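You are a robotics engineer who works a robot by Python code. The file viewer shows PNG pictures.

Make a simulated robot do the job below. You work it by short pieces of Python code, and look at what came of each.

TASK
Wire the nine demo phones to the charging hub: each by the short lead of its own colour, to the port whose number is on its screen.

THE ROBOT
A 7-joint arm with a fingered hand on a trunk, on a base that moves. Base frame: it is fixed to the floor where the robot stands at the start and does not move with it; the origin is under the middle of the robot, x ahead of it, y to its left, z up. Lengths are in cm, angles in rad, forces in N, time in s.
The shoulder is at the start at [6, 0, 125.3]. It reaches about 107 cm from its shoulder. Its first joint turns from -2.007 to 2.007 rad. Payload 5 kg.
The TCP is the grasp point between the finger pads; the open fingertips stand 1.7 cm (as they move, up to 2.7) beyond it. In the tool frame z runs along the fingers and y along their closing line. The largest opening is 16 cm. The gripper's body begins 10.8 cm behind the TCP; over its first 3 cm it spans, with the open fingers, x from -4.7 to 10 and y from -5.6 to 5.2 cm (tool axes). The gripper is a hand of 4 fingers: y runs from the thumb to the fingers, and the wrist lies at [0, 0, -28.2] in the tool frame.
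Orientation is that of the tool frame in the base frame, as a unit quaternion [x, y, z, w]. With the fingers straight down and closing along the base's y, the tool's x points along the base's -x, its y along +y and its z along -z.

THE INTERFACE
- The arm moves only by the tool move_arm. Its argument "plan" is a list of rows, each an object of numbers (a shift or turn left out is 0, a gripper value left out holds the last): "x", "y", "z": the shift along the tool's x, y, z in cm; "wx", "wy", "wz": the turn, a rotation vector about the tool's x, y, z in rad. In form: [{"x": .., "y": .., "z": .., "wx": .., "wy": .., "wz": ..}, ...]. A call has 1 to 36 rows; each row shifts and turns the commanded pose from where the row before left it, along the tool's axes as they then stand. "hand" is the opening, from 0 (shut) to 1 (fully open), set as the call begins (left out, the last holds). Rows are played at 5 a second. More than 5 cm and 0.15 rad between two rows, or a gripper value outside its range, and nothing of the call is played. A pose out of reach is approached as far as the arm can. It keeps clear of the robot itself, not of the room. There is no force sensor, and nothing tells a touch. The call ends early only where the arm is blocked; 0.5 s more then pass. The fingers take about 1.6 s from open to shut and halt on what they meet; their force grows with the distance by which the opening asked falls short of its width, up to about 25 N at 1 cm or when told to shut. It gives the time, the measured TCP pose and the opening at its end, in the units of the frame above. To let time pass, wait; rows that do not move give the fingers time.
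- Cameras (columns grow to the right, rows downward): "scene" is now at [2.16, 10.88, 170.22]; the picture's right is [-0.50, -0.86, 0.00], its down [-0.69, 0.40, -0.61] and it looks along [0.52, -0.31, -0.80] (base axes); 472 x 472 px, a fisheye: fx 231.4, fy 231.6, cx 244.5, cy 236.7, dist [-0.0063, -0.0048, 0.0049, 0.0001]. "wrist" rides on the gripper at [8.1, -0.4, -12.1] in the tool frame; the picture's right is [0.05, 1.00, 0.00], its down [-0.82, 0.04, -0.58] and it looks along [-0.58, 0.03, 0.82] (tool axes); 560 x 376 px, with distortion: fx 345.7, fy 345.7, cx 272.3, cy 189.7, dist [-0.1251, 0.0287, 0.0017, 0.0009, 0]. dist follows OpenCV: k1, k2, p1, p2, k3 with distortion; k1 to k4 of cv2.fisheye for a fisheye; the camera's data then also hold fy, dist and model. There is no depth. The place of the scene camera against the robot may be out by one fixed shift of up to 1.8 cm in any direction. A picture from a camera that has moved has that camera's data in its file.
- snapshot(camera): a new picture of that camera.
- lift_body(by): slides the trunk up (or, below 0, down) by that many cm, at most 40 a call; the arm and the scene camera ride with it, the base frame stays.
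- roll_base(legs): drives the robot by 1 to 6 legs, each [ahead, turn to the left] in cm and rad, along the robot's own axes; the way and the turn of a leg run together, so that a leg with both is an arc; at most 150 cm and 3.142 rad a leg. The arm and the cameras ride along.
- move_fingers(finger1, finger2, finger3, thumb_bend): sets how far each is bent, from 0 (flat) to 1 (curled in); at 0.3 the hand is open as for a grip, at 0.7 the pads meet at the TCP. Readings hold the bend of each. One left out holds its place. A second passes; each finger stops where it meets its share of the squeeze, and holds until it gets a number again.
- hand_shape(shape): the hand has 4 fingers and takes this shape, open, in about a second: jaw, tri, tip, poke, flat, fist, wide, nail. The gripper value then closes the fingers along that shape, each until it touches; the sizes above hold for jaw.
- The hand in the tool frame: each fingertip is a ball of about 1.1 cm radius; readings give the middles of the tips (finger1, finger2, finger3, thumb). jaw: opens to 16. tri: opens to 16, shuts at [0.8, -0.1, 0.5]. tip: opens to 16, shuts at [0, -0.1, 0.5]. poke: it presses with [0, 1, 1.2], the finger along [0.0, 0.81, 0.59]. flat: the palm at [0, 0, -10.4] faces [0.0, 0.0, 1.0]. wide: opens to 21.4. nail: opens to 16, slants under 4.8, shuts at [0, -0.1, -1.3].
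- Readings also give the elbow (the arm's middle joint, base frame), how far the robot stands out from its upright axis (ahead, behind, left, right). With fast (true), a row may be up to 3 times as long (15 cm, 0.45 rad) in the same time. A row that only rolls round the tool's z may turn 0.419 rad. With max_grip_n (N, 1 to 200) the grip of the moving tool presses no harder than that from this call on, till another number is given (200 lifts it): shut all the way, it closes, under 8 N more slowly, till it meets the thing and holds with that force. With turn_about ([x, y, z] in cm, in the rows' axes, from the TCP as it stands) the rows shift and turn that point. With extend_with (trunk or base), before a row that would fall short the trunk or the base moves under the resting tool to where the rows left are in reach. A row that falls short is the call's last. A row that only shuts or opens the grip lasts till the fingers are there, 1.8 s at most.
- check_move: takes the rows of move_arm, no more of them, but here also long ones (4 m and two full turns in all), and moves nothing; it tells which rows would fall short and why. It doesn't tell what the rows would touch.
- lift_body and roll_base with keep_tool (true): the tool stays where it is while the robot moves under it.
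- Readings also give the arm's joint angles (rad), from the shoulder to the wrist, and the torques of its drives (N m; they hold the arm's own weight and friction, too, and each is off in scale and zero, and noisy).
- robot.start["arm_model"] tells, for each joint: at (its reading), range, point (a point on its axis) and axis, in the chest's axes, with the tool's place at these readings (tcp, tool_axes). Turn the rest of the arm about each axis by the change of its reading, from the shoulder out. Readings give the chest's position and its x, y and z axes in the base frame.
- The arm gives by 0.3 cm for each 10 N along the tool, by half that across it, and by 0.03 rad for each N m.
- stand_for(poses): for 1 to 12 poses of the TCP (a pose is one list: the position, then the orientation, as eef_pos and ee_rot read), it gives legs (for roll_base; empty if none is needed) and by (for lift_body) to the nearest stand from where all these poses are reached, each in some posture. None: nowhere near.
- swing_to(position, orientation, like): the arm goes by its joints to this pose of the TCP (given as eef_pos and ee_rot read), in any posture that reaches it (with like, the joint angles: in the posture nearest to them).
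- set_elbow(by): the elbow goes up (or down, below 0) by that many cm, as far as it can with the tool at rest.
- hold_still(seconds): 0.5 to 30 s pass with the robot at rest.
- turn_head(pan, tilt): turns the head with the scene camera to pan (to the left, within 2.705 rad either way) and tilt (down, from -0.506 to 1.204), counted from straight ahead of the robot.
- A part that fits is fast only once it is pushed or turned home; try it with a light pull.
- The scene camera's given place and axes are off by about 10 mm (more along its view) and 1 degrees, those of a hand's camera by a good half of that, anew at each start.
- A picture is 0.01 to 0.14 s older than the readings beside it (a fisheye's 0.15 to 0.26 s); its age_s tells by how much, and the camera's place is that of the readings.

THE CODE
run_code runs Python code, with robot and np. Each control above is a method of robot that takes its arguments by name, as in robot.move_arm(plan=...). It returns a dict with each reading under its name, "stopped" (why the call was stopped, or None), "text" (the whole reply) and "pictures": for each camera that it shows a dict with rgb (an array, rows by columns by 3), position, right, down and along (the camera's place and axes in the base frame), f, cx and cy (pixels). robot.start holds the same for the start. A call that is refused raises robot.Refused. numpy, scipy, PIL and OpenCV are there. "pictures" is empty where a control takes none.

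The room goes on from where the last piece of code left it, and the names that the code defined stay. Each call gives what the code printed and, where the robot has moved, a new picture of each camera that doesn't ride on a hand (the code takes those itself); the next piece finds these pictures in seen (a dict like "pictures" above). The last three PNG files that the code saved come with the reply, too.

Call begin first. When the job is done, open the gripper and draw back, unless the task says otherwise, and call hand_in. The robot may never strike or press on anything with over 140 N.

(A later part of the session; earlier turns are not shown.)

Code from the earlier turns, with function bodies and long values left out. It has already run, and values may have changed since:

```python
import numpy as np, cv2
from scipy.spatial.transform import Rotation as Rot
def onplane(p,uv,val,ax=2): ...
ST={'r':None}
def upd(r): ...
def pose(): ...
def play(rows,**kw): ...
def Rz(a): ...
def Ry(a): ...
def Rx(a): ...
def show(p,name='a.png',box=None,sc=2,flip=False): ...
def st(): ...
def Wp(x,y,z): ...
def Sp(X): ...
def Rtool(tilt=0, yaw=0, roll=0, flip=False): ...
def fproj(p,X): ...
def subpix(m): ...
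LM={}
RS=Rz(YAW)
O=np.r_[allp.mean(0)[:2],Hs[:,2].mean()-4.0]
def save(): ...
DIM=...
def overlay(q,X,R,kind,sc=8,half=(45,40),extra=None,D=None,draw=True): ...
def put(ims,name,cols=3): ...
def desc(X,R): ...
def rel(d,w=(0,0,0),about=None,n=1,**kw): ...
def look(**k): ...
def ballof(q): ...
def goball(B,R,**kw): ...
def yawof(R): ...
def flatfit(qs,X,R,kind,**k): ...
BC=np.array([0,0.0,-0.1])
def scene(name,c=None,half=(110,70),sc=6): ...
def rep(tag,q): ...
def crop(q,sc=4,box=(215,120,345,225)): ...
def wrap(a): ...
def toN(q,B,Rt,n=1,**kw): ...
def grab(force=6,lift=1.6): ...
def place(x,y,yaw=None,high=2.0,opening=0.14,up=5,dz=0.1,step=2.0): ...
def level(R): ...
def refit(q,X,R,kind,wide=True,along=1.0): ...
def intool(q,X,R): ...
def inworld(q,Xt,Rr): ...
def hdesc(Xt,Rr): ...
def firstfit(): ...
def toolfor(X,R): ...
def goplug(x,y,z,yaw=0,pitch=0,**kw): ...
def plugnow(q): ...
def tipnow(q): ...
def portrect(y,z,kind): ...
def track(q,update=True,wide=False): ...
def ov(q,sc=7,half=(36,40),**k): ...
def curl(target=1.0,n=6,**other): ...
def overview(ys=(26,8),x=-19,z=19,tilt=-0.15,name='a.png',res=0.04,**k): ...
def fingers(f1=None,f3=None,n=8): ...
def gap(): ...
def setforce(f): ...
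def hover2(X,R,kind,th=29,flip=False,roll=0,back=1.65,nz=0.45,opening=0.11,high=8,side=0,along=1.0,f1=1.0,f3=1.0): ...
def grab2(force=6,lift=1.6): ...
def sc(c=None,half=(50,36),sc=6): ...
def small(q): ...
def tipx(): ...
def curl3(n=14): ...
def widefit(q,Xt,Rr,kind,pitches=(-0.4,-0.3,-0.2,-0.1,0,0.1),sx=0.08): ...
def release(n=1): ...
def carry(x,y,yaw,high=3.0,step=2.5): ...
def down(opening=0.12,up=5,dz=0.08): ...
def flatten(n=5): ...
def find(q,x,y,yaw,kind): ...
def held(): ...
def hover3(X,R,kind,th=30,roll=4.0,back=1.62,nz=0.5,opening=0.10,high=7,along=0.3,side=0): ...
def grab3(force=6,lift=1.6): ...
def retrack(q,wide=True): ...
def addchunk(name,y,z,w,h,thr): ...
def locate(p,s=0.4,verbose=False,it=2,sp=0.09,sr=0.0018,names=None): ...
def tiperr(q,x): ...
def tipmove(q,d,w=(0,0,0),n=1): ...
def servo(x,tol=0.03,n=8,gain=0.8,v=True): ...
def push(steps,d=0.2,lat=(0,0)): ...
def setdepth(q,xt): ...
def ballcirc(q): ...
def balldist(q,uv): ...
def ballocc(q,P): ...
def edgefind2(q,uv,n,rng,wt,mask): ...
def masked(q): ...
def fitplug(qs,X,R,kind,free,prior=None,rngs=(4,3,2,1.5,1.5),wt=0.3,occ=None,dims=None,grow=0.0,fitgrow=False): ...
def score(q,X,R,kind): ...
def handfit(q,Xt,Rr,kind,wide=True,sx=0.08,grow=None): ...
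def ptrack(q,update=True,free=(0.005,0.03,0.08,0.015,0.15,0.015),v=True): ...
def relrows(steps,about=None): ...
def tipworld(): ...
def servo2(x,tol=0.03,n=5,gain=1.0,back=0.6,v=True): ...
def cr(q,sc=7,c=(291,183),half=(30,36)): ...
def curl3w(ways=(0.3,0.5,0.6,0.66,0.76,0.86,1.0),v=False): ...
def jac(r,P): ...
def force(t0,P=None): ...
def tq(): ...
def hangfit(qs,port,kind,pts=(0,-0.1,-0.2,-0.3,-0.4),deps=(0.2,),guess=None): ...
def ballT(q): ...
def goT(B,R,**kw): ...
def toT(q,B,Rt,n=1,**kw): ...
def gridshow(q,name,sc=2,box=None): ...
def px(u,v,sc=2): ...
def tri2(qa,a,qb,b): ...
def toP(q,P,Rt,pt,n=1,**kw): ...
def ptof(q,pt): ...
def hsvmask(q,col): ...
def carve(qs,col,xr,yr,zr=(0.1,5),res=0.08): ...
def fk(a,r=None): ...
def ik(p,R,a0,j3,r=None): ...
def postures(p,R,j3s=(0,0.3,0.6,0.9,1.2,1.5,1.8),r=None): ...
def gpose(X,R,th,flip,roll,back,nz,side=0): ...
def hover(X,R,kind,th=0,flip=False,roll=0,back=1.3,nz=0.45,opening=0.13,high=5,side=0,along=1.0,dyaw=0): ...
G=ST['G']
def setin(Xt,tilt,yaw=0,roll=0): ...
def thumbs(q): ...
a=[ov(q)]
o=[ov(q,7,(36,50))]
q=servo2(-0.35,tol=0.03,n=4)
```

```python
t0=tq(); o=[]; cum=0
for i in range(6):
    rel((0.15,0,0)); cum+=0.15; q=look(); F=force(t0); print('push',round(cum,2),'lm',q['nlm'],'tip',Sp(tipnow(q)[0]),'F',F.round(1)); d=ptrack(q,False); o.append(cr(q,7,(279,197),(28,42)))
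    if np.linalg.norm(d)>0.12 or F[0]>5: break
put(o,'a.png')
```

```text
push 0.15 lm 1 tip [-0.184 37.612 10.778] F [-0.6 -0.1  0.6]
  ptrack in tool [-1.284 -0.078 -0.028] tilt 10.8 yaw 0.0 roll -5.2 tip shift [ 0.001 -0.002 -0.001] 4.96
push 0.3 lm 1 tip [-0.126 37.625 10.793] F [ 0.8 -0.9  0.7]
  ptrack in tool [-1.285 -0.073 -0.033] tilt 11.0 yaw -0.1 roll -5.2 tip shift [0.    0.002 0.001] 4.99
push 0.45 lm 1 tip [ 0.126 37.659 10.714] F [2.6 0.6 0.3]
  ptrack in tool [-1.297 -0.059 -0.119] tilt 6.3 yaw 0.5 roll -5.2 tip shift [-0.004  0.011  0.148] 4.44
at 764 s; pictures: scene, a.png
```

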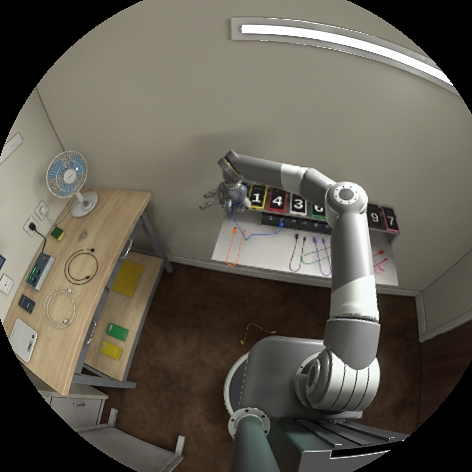

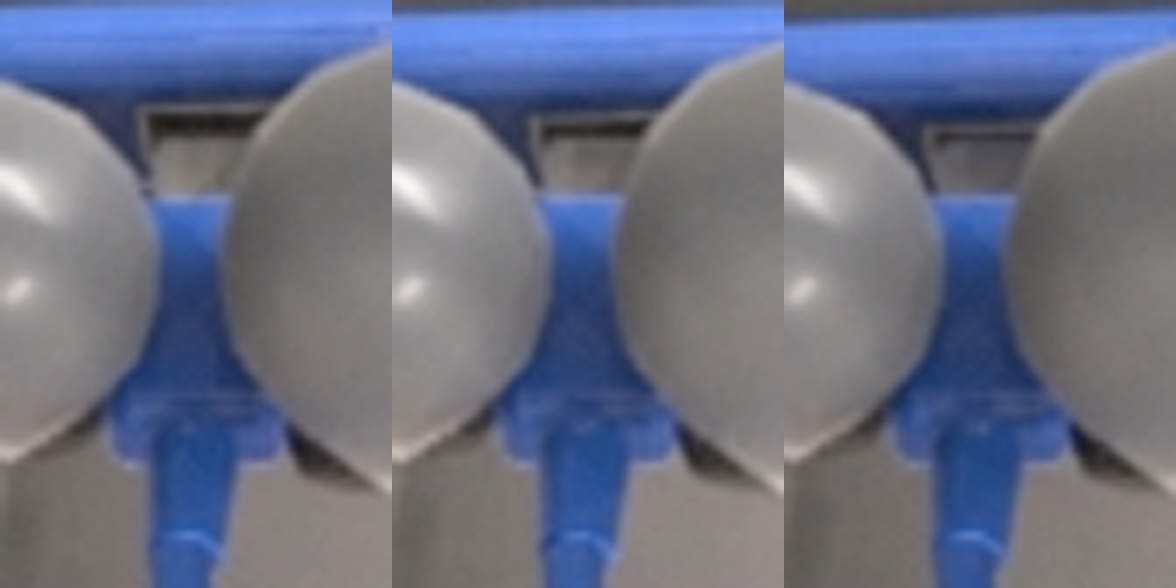

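```python
open('lib12.py','a').write('''
def slip(q0,q,pt=None):
    """shift (px, unflipped) of the held plug's rear end between two pictures"""
    G=ST['G']; D=DIM[G['kind']]; X,R=plugnow(q0); c=fproj(q0,X+R@np.array([-D['L']-0.1,0,-0.1]))[0].round().astype(int)
    w=int(D['W']*12.5*0.95); h=7 if G['kind']=='S' else 9; m=7
    f=lambda k:cv2.resize(k.astype(np.float32),None,fx=4,fy=4,interpolation=cv2.INTER_CUBIC)
    a=f(q0['rgb'][c[1]-h:c[1]+h,c[0]-w:c[0]+w]); b=f(q['rgb'][c[1]-h-m:c[1]+h+m,c[0]-w-m:c[0]+w+m])
    s=subpix(cv2.matchTemplate(b,a,cv2.TM_CCOEFF_NORMED))
    return np.array([9,9,0.]) if s is None else np.array([s[0]/4,s[1]/4,s[2]])
'''); exec(open('lib12.py').read())
q0=q; o=[]
for i in range(6):
    rel((0.15,0,0)); cum+=0.15; q=look(); F=force(t0); s=slip(q0,q); print('push',round(cum,2),'lm',q['nlm'],'tip',Sp(tipnow(q)[0]),'F',F.round(1),'slip',s.round(2)); o.append(cr(q,7,(279,197),(28,42)))
    if abs(s[1])>2 or F[0]>7: break
put(o,'a.png')
```

```text
push 0.6 lm 1 tip [ 0.144 37.649 10.71 ] F [ 4.5  0.1 -0.1] slip [ 0.02 -0.03  1.  ]
push 0.75 lm 1 tip [ 0.509 37.633 10.666] F [ 2.3 -0.1  1.1] slip [9. 9. 0.]
at 765 s; pictures: scene, a.png
```

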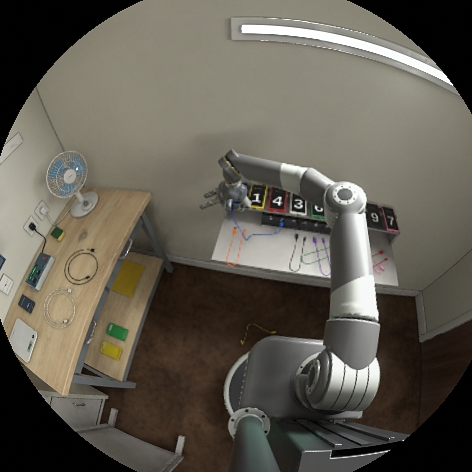

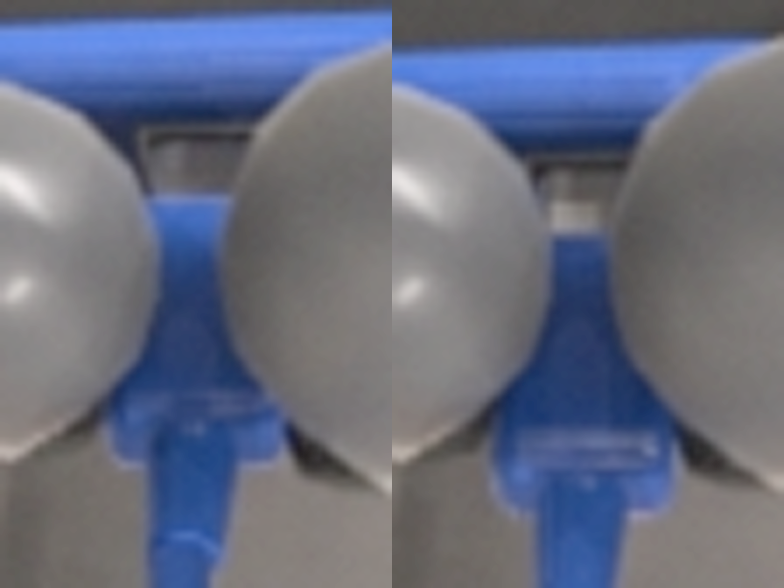

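```python
o=[]; q0=q
for d in [(-0.15,0,0),(0,0.18,0),(0,-0.36,0),(0,0.18,0),(0,0,0.15),(0,0,-0.15)]:
    rel(d); q=look(); print(d,'N',Sp(ballof(q)[0]),'F',force(t0).round(1),slip(q0,q).round(2)); o.append(cr(q,7,(279,192),(28,40)))
put(o,'a.png')
```

```text
(-0.15, 0, 0) N [-1.485 37.708 10.524] F [-1.4 -1.2  3.1] [ 0.04 -0.07  0.97]
(0, 0.18, 0) N [-1.558 37.722 10.569] F [-2.   2.5  3. ] [-0.04 -0.06  0.98]
(0, -0.36, 0) N [-1.732 37.598 10.608] F [-0.1 -1.1  3.2] [-0.03 -0.08  0.98]
(0, 0.18, 0) N [-1.614 37.603 10.576] F [ 1.3 -0.   1.7] [-0.04 -0.1   0.97]
(0, 0, 0.15) N [-1.613 37.663 10.672] F [0.3 1.1 3.4] [ 0.06 -0.31  0.89]
(0, 0, -0.15) N [-1.718 37.715 10.532] F [-0.  -0.6  0.1] [ 0.18 -0.68  0.92]
at 769 s; pictures: scene, a.png
```

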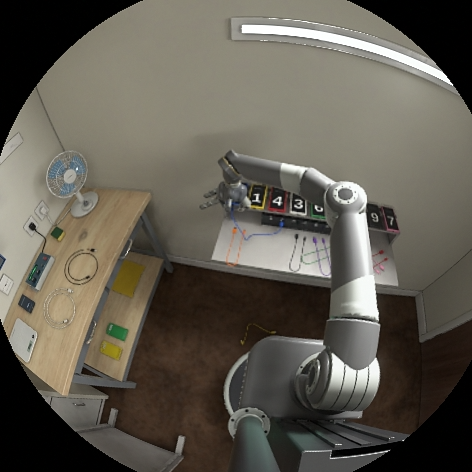

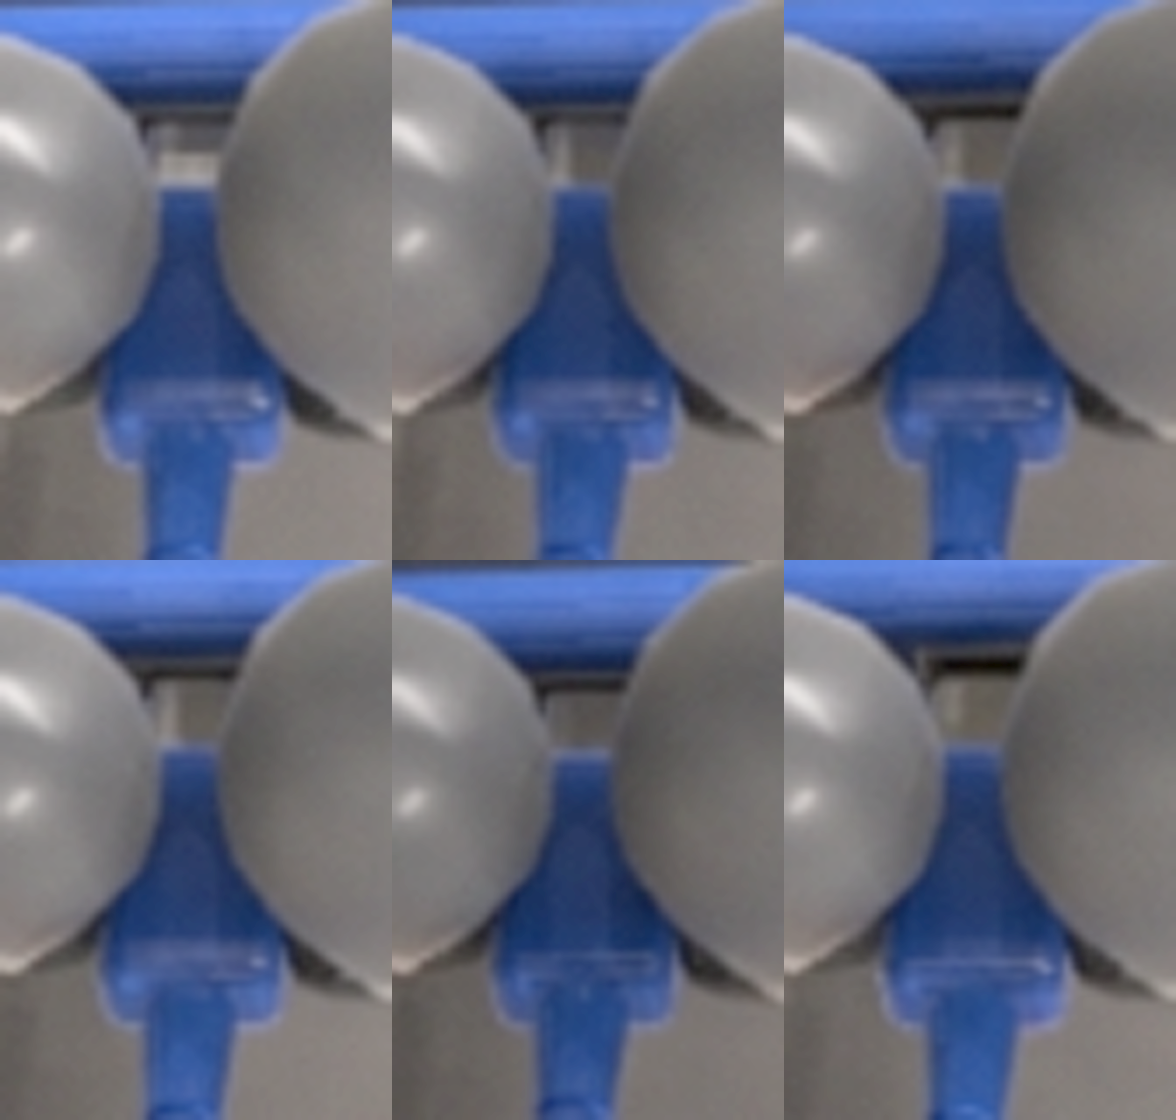

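```python
o=[cr(q,7,(279,192),(28,40))]; q0=q
for i in range(5):
    rel((0.12,0,0)); q=look(); F=force(t0); s=slip(q0,q); print('N',Sp(ballof(q)[0]),'F',F.round(1),'slip',s.round(2)); o.append(cr(q,7,(279,192),(28,40)))
    if abs(s[1])>1.5 or F[0]>3.3: break
put(o,'a.png')
```

```text
N [-1.691 37.715 10.566] F [0.7 0.1 0.1] slip [-0.05 -0.01  0.99]
N [-1.639 37.735 10.53 ] F [ 1.1  0.3 -0.5] slip [-0.03 -0.1   0.97]
N [-1.659 37.704 10.589] F [4.  0.4 0. ] slip [-0.01 -0.22  0.98]
at 770 s; pictures: scene, a.png
```

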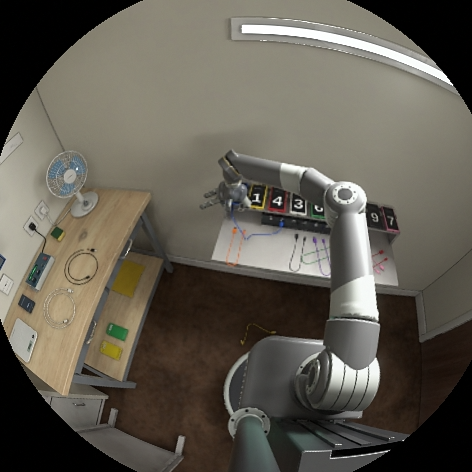

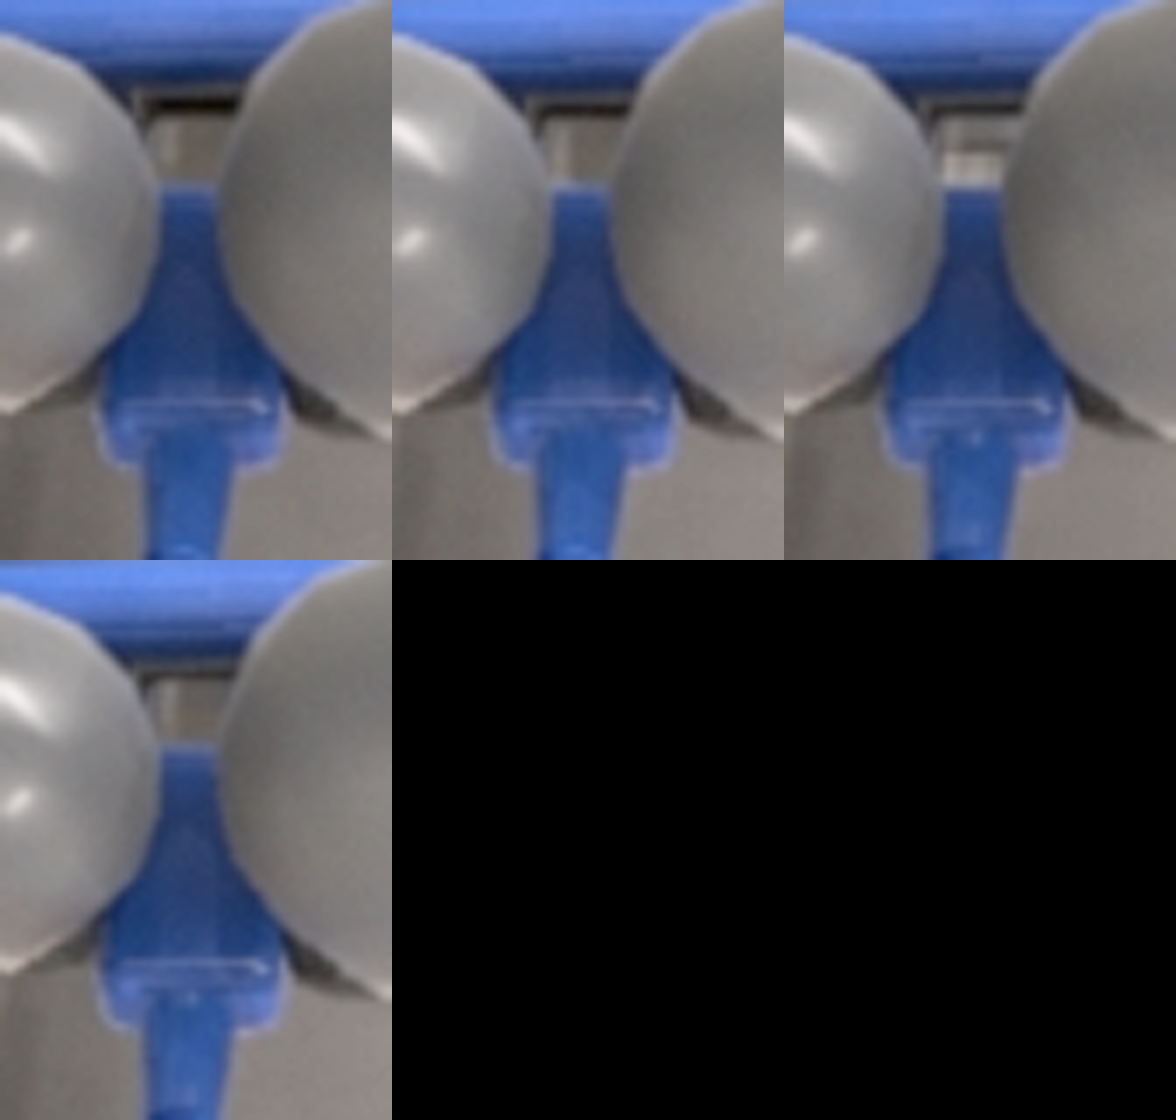

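```python
o=[]; q0=q
for d in [(-0.05,-0.1,0),(0,-0.1,0),(0,-0.1,0),(0.05,-0.08,0)]:
    rel(d); q=look(); F=force(t0); s=slip(q0,q); print('N',Sp(ballof(q)[0]),'F',F.round(1),'slip',s.round(2)); o.append(cr(q,7,(279,192),(28,40)))
    if abs(s[1])>1.5: break
put(o,'a.png',cols=4)
```

```text
N [-1.662 37.696 10.587] F [ 2.4 -1.6  1.1] slip [0.03 0.04 0.99]
N [-1.47  37.634 10.498] F [ 2.1 -3.8  1.2] slip [0.84 0.27 0.97]
N [-1.547 37.526 10.549] F [ 2.1 -6.4  1.1] slip [2.8  0.53 0.95]
N [-1.514 37.453 10.509] F [ 3.5 -6.7  0.4] slip [ 4.01 -0.6   0.93]
at 772 s; pictures: scene, a.png
```

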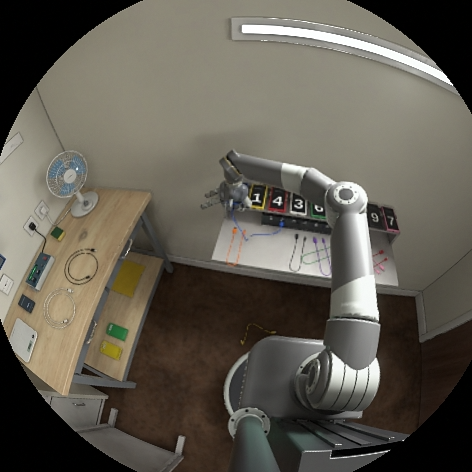

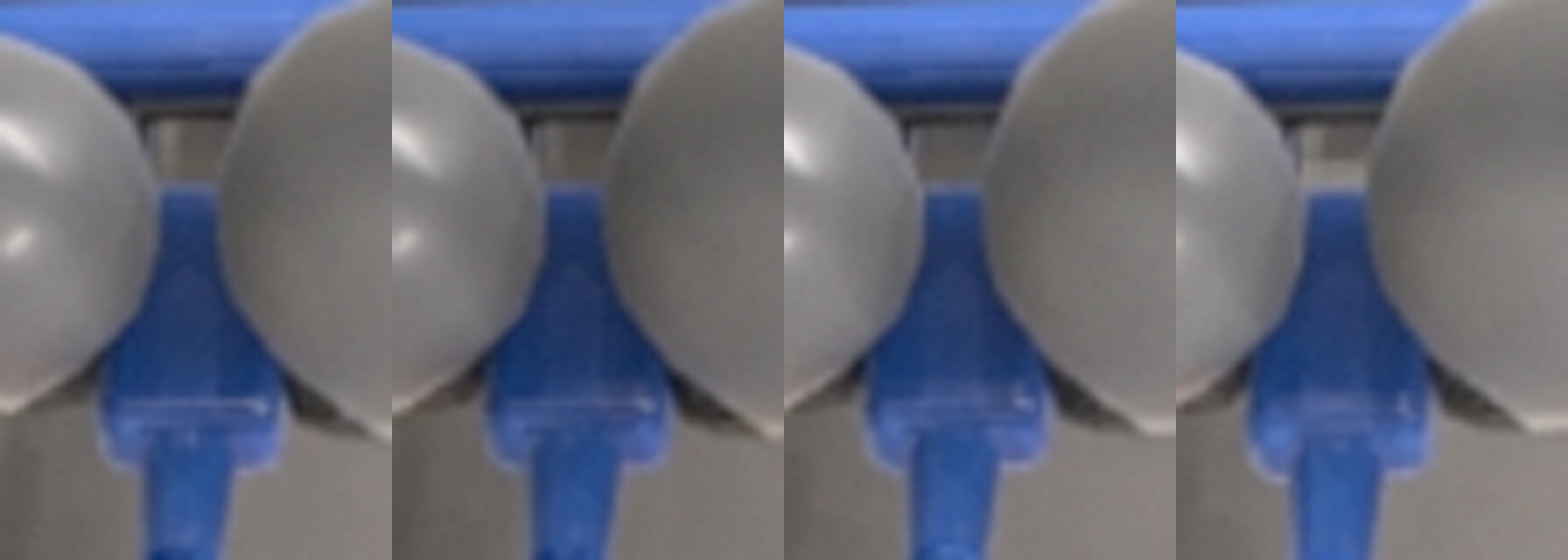

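```python
o=[]
rel((-0.05,0.33,0.03)); q=look(); print('N',Sp(ballof(q)[0]),'F',force(t0).round(1),ST['r']['fingertips']); o.append(cr(q,7,(279,192),(28,40))); q0=q
for f in (14,18):
    setforce(f); upd(robot.hold_still(seconds=1)); q=look(); print(f,'N',Sp(ballof(q)[0]),'F',force(t0).round(1),slip(q0,q).round(2),ST['r']['fingertips']); o.append(cr(q,7,(279,192),(28,40)))
    if abs(slip(q0,q)[:2]).max()>1.5: break
put(o,'a.png',cols=4)
```

```text
N [-1.444 37.537 10.46 ] F [2.4 1.3 1.1] [[3.05, 12.55, -1.65], [0.08, 1.26, -1.05], [-2.99, 12.42, -1.42], [0.08, -1.42, -1.47]]
14 N [-1.441 37.569 10.46 ] F [2.  1.9 0.9] [-0.63 -0.07  0.99] [[3.05, 12.55, -1.65], [-0.03, 1.23, -1.15], [-2.98, 12.55, -1.51], [0.08, -1.42, -1.47]]
18 N [-1.442 37.579 10.46 ] F [1.9 1.6 0.9] [-0.73 -0.11  0.98] [[3.05, 12.55, -1.65], [-0.03, 1.23, -1.15], [-3.0, 12.63, -1.73], [0.08, -1.42, -1.47]]
at 775 s; pictures: scene, a.png
```

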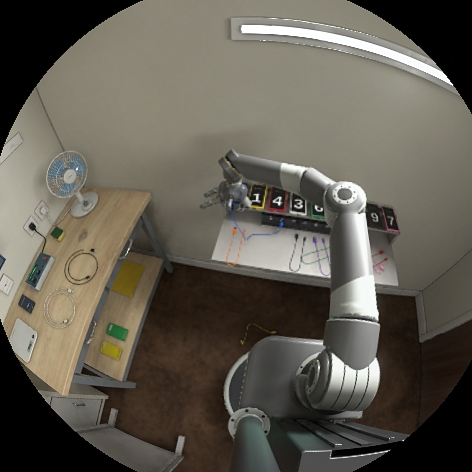

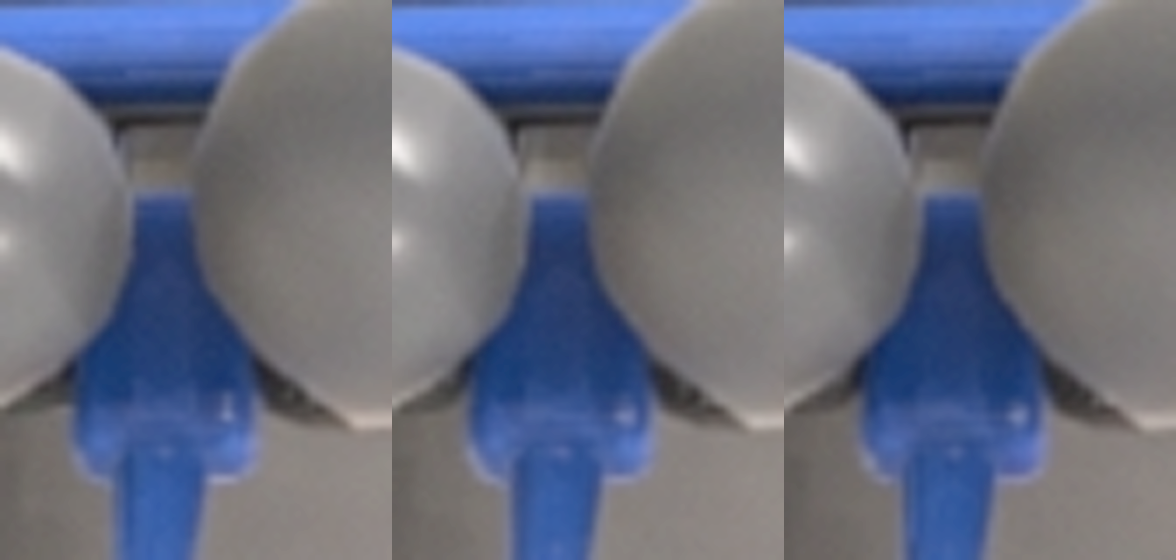

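```python
o=[]; rel((0,-0.05,0.12)); q=look(); q0=q; print('N',Sp(ballof(q)[0]),'F',force(t0).round(1)); o.append(cr(q,7,(281,192),(28,40)))
for i in range(6):
    rel((0.1,0,0)); q=look(); F=force(t0); s=slip(q0,q); print('N',Sp(ballof(q)[0]),'F',F.round(1),'slip',s.round(2)); o.append(cr(q,7,(281,192),(28,40)))
    if abs(s[1])>1.5: break
put(o,'a.png',cols=4)
```

```text
N [-1.434 37.57  10.476] F [ 2.3 -0.1  3.1]
N [-1.327 37.573 10.552] F [2.1 0.7 1.8] slip [-0.3  -1.46  0.94]
N [-1.333 37.572 10.557] F [2.3 0.4 1.9] slip [-0.28 -1.55  0.93]
at 777 s; pictures: scene, a.png
```

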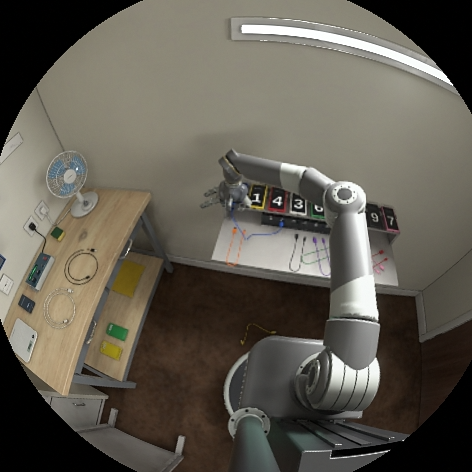

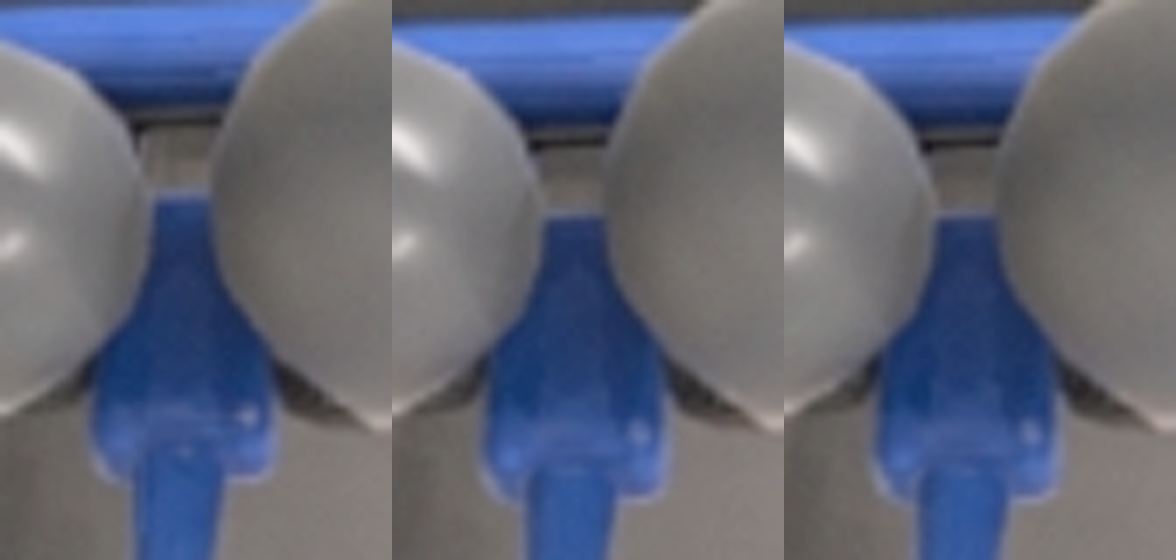

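```python
o=[]; q0=q
def ax(): p,R=pose(); return p+R@(BC+[0,0,-0.15])
for a in (2.5,2.5,-5,-2.5,-2.5,5):
    rel((0.03,0,0),(np.radians(a),0,0),about=ax()); q=look(); F=force(t0); s=slip(q0,q); print(a,'N',Sp(ballof(q)[0]),'F',F.round(1),'slip',s.round(2)); o.append(cr(q,7,(281,190),(28,42)))
    if abs(s[1])>3: break
put(o,'a.png',cols=3)
```

```text
2.5 N [-1.232 37.576 10.559] F [1.8 0.9 0.6] slip [ 0.06 -0.57  0.98]
2.5 N [-1.21  37.589 10.557] F [ 2.  -0.2  2.1] slip [ 0.33 -0.59  0.97]
-5 N [-1.272 37.548 10.563] F [ 2.2 -1.8  3. ] slip [-0.41 -1.77  0.91]
-2.5 N [-1.21  37.565 10.603] F [ 1.7 -0.6  2.9] slip [-0.93 -2.43  0.91]
-2.5 N [-1.213 37.569 10.618] F [ 2.8 -0.   1.2] slip [-1.   -2.53  0.91]
5 N [-1.024 37.547 10.589] F [ 1.1 -1.2  1.6] slip [0.02 0.58 0.88]
at 780 s; pictures: scene, a.png
```

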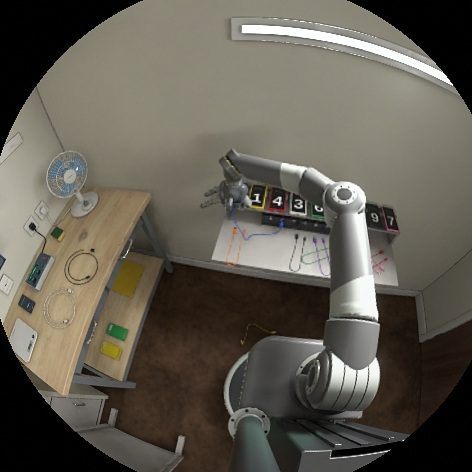

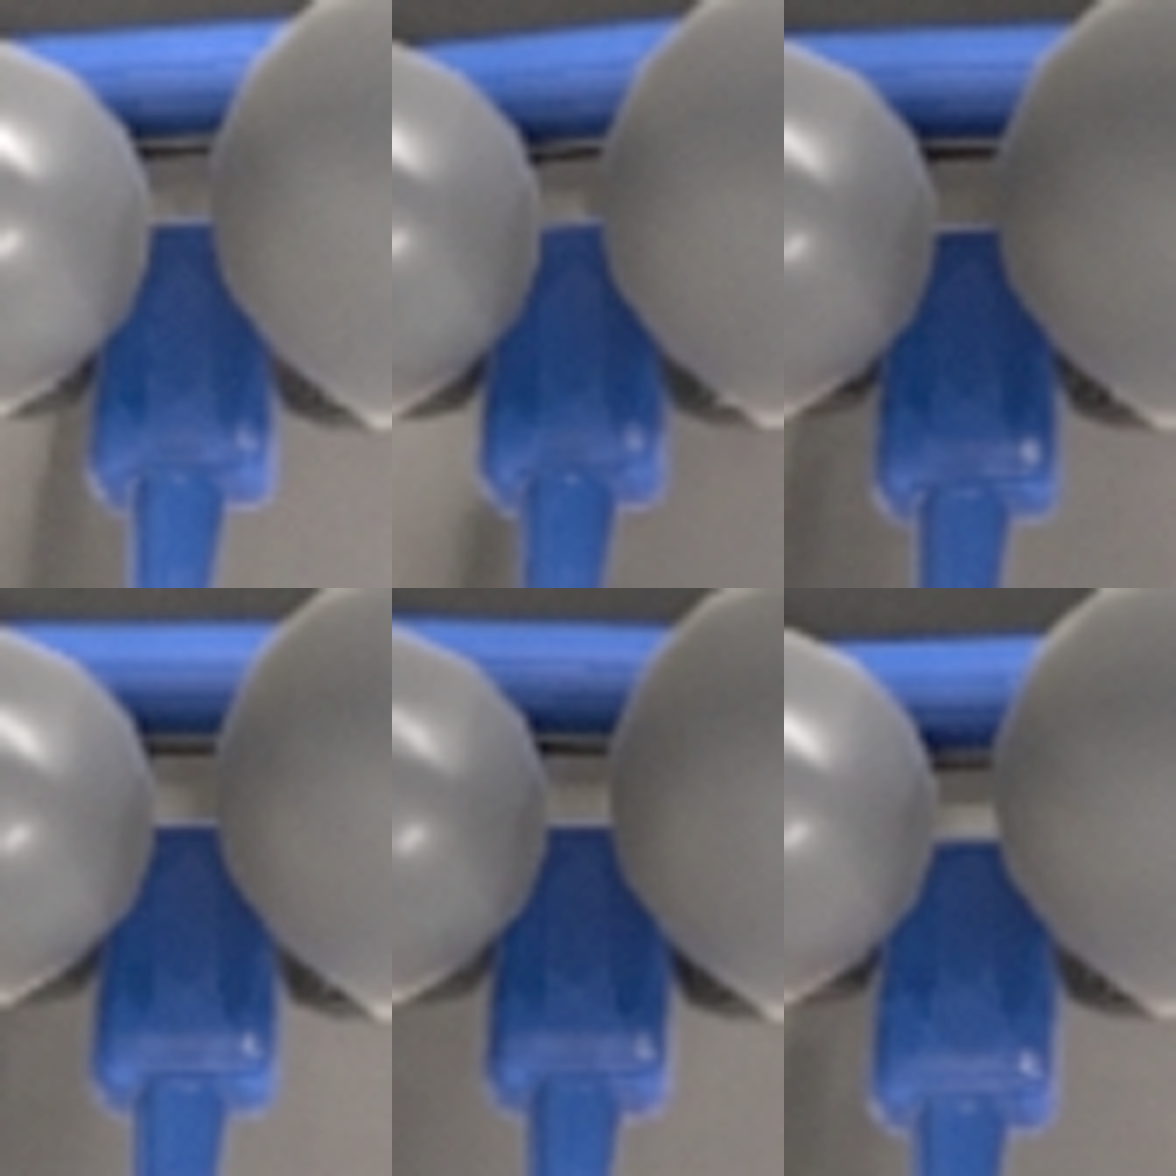

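```python
rel((-1.0,0,0),n=2); q=look(); o=[thumbs(q)]
Rt=Rtool(np.radians(8),0,np.radians(3))
goball(Wp(-6,31,6),Rt,step=2.5); goball(Wp(-8,25.5,1.8),Rt,step=2.5); q=look(); o.append(thumbs(q)); print(gap())
toN(q,Wp(-8,25.5,0.4),Rt,n=3); q=look(); rep('placed',q); o.append(thumbs(q))
play([{}],hand=0.1,max_grip_n=200); rel((0,0,4),n=3); q=look(); o.append(thumbs(q)); put(o,'a.png',cols=2)
```

```text
0.34
placed lm 3 N [-8.011 25.492  0.554] tq [-25.1, 11.62, -1.6, -0.11, -0.29, -0.11] f2 [1.28, -1.05] th [-1.36, -1.55] idle [12.55, -1.65] [12.6, -1.59] w 12.87
at 788 s; pictures: scene, a.png
```

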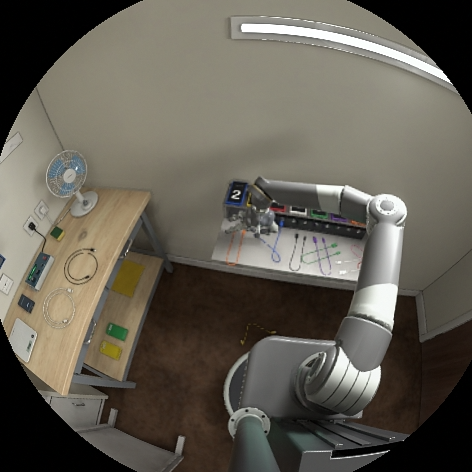

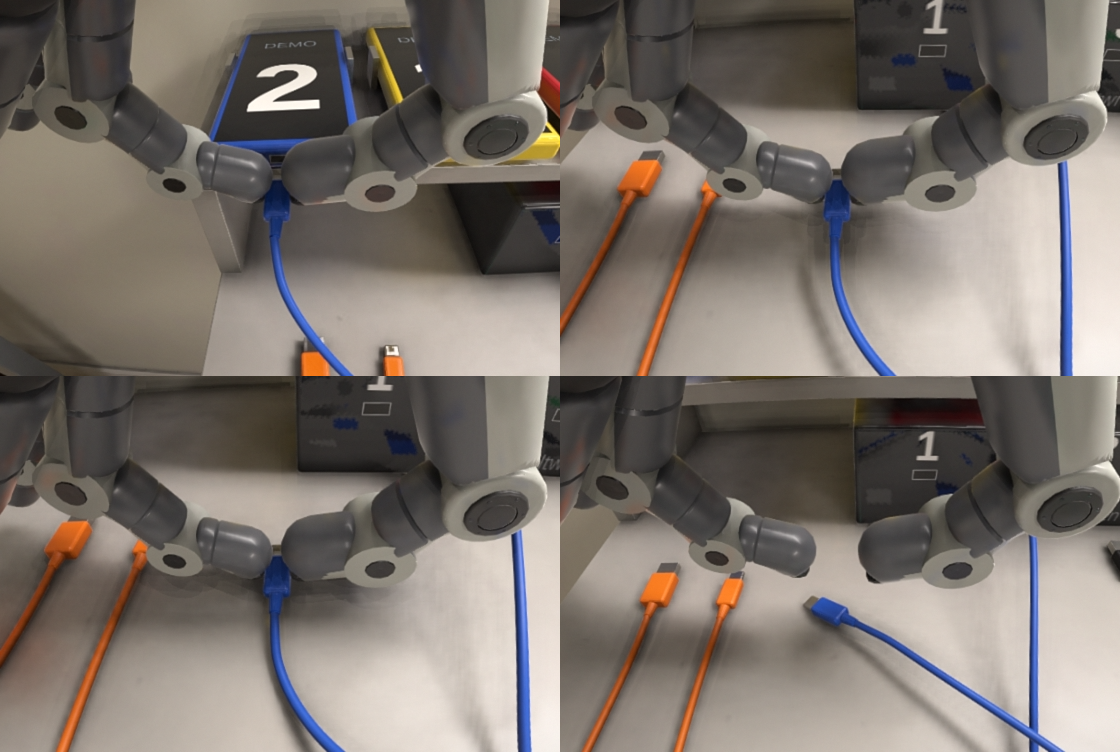

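```python
open('lib12.py','a').write('''
def freefit(qs,x,y,yaw,kind,pts=(0,0.15,0.3),rolls=(0,),z=None):
    best=None; D=DIM[kind]
    for pt in pts:
      for rl in rolls:
        for dx,dy in ((0,0),(0.25,0),(-0.25,0),(0,0.25),(0,-0.25)):
            R0=RS@Rz(np.radians(yaw))@Ry(pt)@Rx(rl); X0=Wp(x+dx,y+dy,z if z is not None else max(D['H']/2,D['h']/2+D['l']*np.sin(pt)))
            Xn,Rn,_,e=fitplug(qs,X0,R0,kind,[1,1,0.3,0.3,0.4,.5],occ=ballocc,rngs=(6,4,3,2,1.5),grow=-0.3); s=np.mean([score(q,Xn,Rn,kind) for q in qs])
            if best is None or s>best[2]: best=(Xn,Rn,s)
    X,R,s=best; print('free',desc(X,R),round(s,2)); return X,R
def pick2(q,a,b,z=0.4):
    """a: rear end of the body, b: its front end, in the flipped 2x picture"""
    A=Sp(onplane(q,px(*a),O[2]+z)[0]); B=Sp(onplane(q,px(*b),O[2]+z)[0]); return B[0],B[1],np.degrees(np.arctan2(B[1]-A[1],B[0]-A[0]))
'''); exec(open('lib12.py').read())
qa=q; goball(Wp(-9,27,5),Rtool(np.radians(5),np.radians(35),0)); qb=look(); goball(Wp(-10.5,30,5),Rtool(np.radians(5),np.radians(20),0)); qc=look()
x,y,yw=pick2(qa,(2*(843-560),2*(618-376)),(2*(817-560),2*(606-376)),0.6); print(x,y,yw)
X,R=freefit([qa,qb,qc],x,y,yw,'S',rolls=(0,0.4,-0.4))
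put([overlay(k,X,R,'S',7) for k in (qa,qb,qc)],'a.png'); show(qb,'b.png',flip=True)
```

```text
-7.170910057877391 26.82081921237933 62.588300124700496
free pos [-7.133 26.839  0.596] yaw 53.5 pitch(down+) 16.9 roll -2.8 6.92
at 791 s; pictures: scene, a.png, b.png
```

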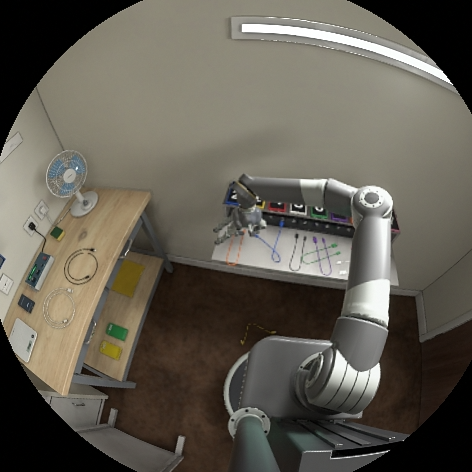

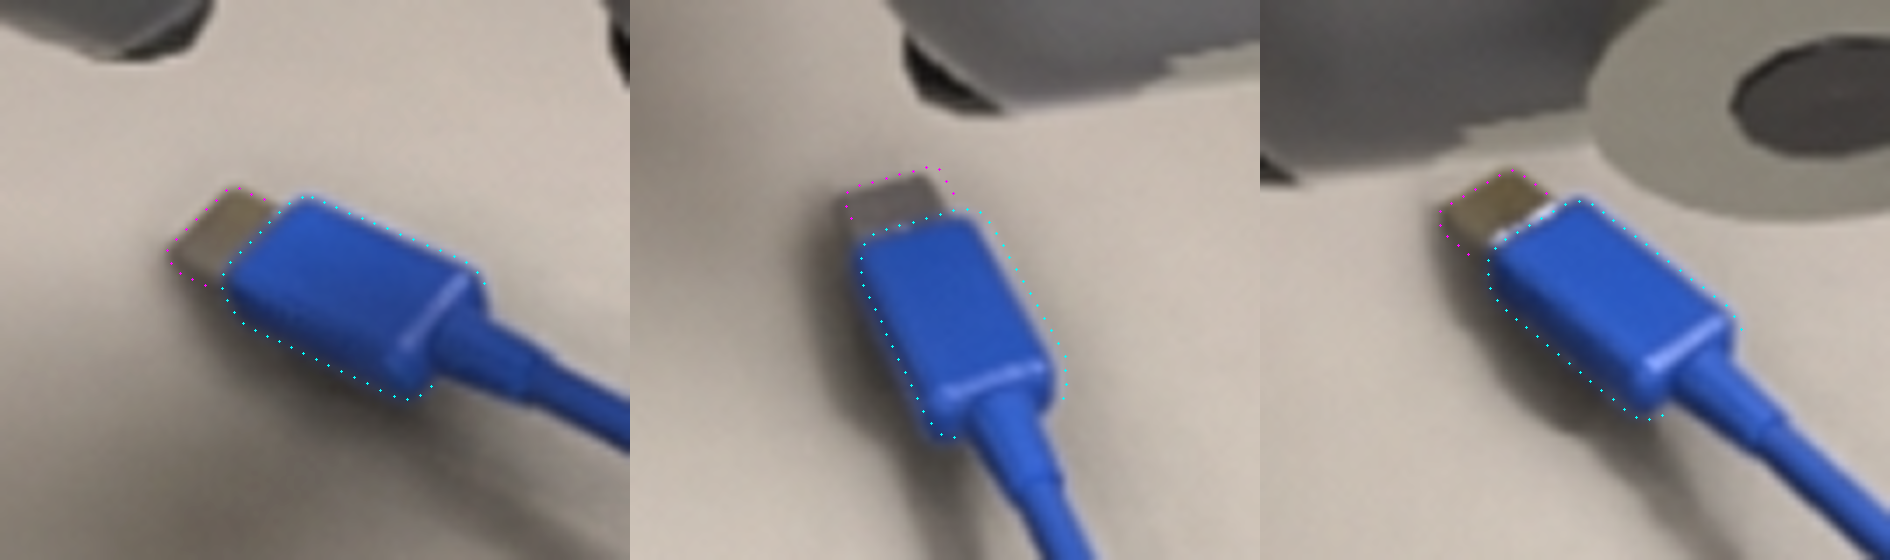

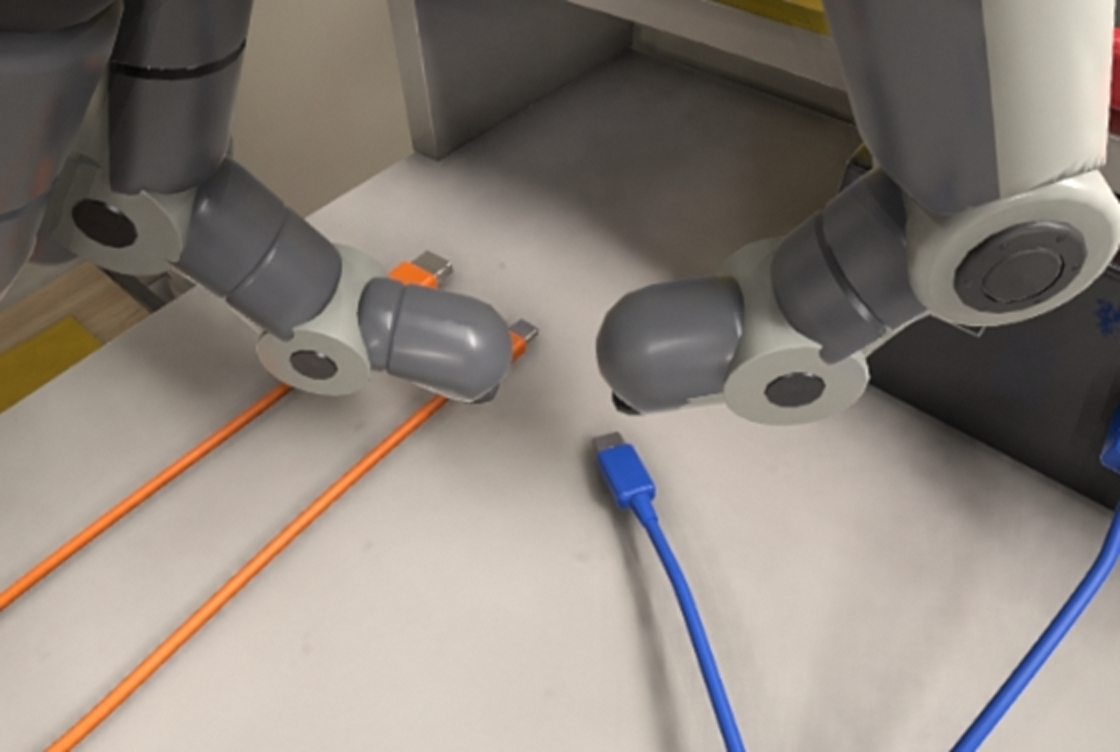

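```python
goball(Wp(-10,26,8),Rtool(np.radians(15),np.radians(50),0)); upd(robot.hand_shape(shape='tip')); play([{}],hand=0.13)
Rt=Rtool(np.radians(22),yawof(R),np.radians(2)); C=X-R[:,0]*1.45; B=C.copy(); B[2]=O[2]+1.35
goT(B+[0,0,3],Rt); q1=look(); toT(q1,B+[0,0,1.0],Rt,n=2); q2=look(); t0=tq()
X,R,D,e=fitplug([q1,q2,qa],X,R,'S',[0.3,0.3,0.3,0.2,0.2,0.2],rngs=(4,3,2,1.5),grow=-0.3); print(desc(X,R),q1['nlm'],q2['nlm'])
X2,R2,D,e=fitplug([q2],X,R,'S',[0.1,0.3,0.05,0.1,0.05,0.1],rngs=(4,3,2,1.5),grow=-0.3); print(desc(X2,R2))
C=X2-R2[:,0]*1.45; B=C.copy(); B[2]=O[2]+1.35; print(Sp(C))
toT(q2,B,Rt,n=3); q3=look(); print(Sp(ballT(q3)[0]),force(t0).round(1))
put([overlay(k,X2,R2,'S',6,(50,45)) for k in (q2,q3)],'a.png'); show(q3,'b.png',flip=True)
```

```text
goto err [ 0.21  0.28 -0.23] 0.003
pos [-6.906 26.886  0.301] yaw 53.5 pitch(down+) 15.8 roll -3.0 4 0
pos [-6.983 26.855  0.29 ] yaw 55.3 pitch(down+) 18.0 roll -0.5
[-7.768 25.722  0.738]
[-7.77  25.741  1.59 ] [-0.5  1.  -4.3]
at 799 s; pictures: scene, a.png, b.png
```

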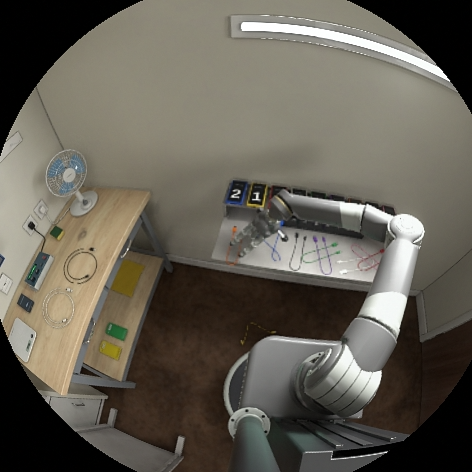

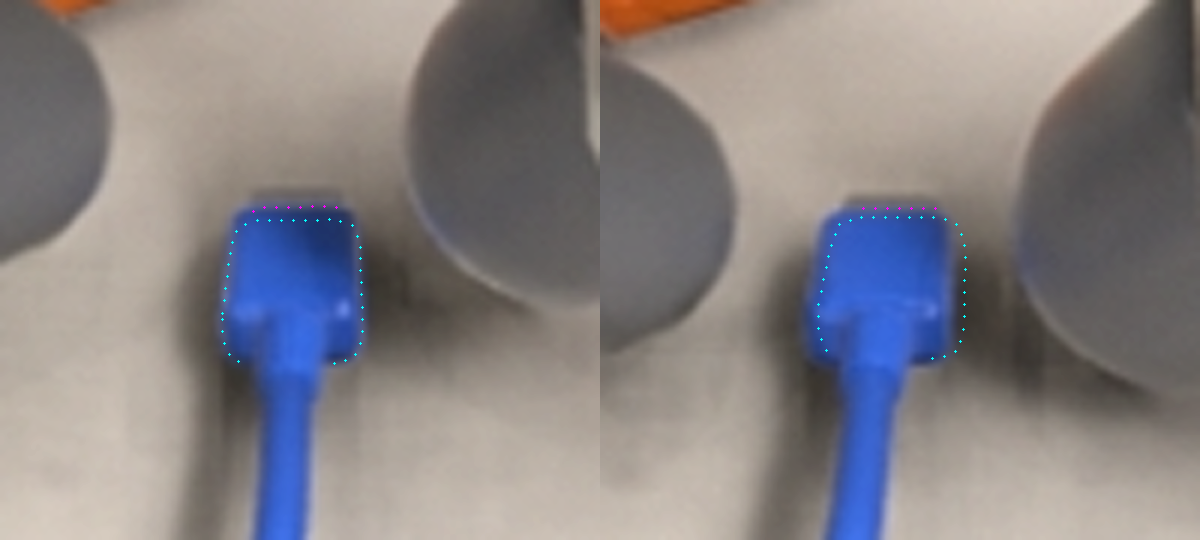

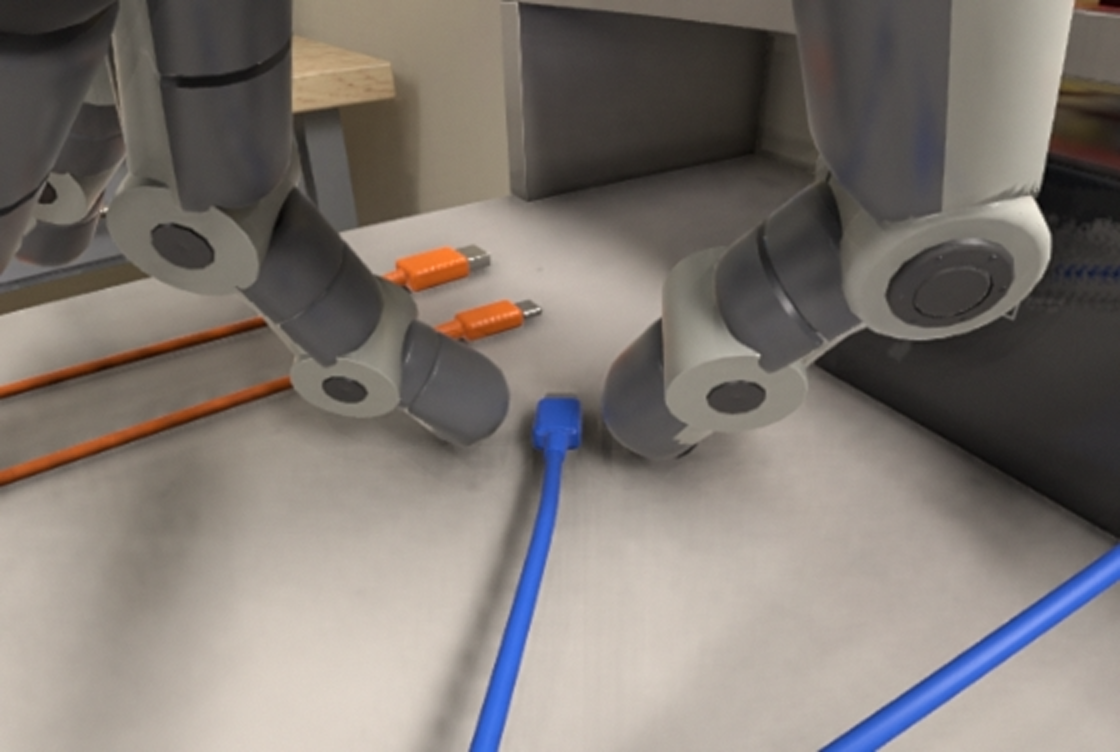

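```python
rel((0,0,6),n=3); goT(Wp(-10,25,9),Rtool(0,np.radians(53),0)); upd(robot.hand_shape(shape='nail')); play([{}],hand=0.095)
Rt=Rtool(np.radians(-2),np.radians(54),np.radians(2.5))
C=X2-R2[:,0]*1.4; goball(C+[0,0,3.5],Rt); q1=look(); toN(q1,C+[0,0,0.9],Rt,n=2); q2=look()
X,R,D,e=fitplug([q2],X2,R2,'S',[0.3,0.3,0.04,0.1,0.15,0.2],occ=ballocc,rngs=(5,3,2,1.5),grow=-0.2); print(desc(X,R),q1['nlm'],q2['nlm'])
def pitchof(R): return -np.degrees(np.arcsin(R[2,0]))
C=X-R[:,0]*1.4; print(Sp(C))
ST['G']=G=dict(kind='S',th=-2,flip=False,roll=2.5,back=1.4*np.cos(np.radians(pitchof(R))),nz=Sp(C)[2]-0.17,side=0,X=X,R=R); print(G['nz'])
put([overlay(q2,X,R,'S',7)],'a.png'); show(q2,'b.png',flip=True)
```

```text
pos [-6.987 26.745  0.315] yaw 55.8 pitch(down+) 15.7 roll -0.1 3 0
[-7.744 25.631  0.695]
0.5245751261709319
at 807 s; pictures: scene, a.png, b.png
```

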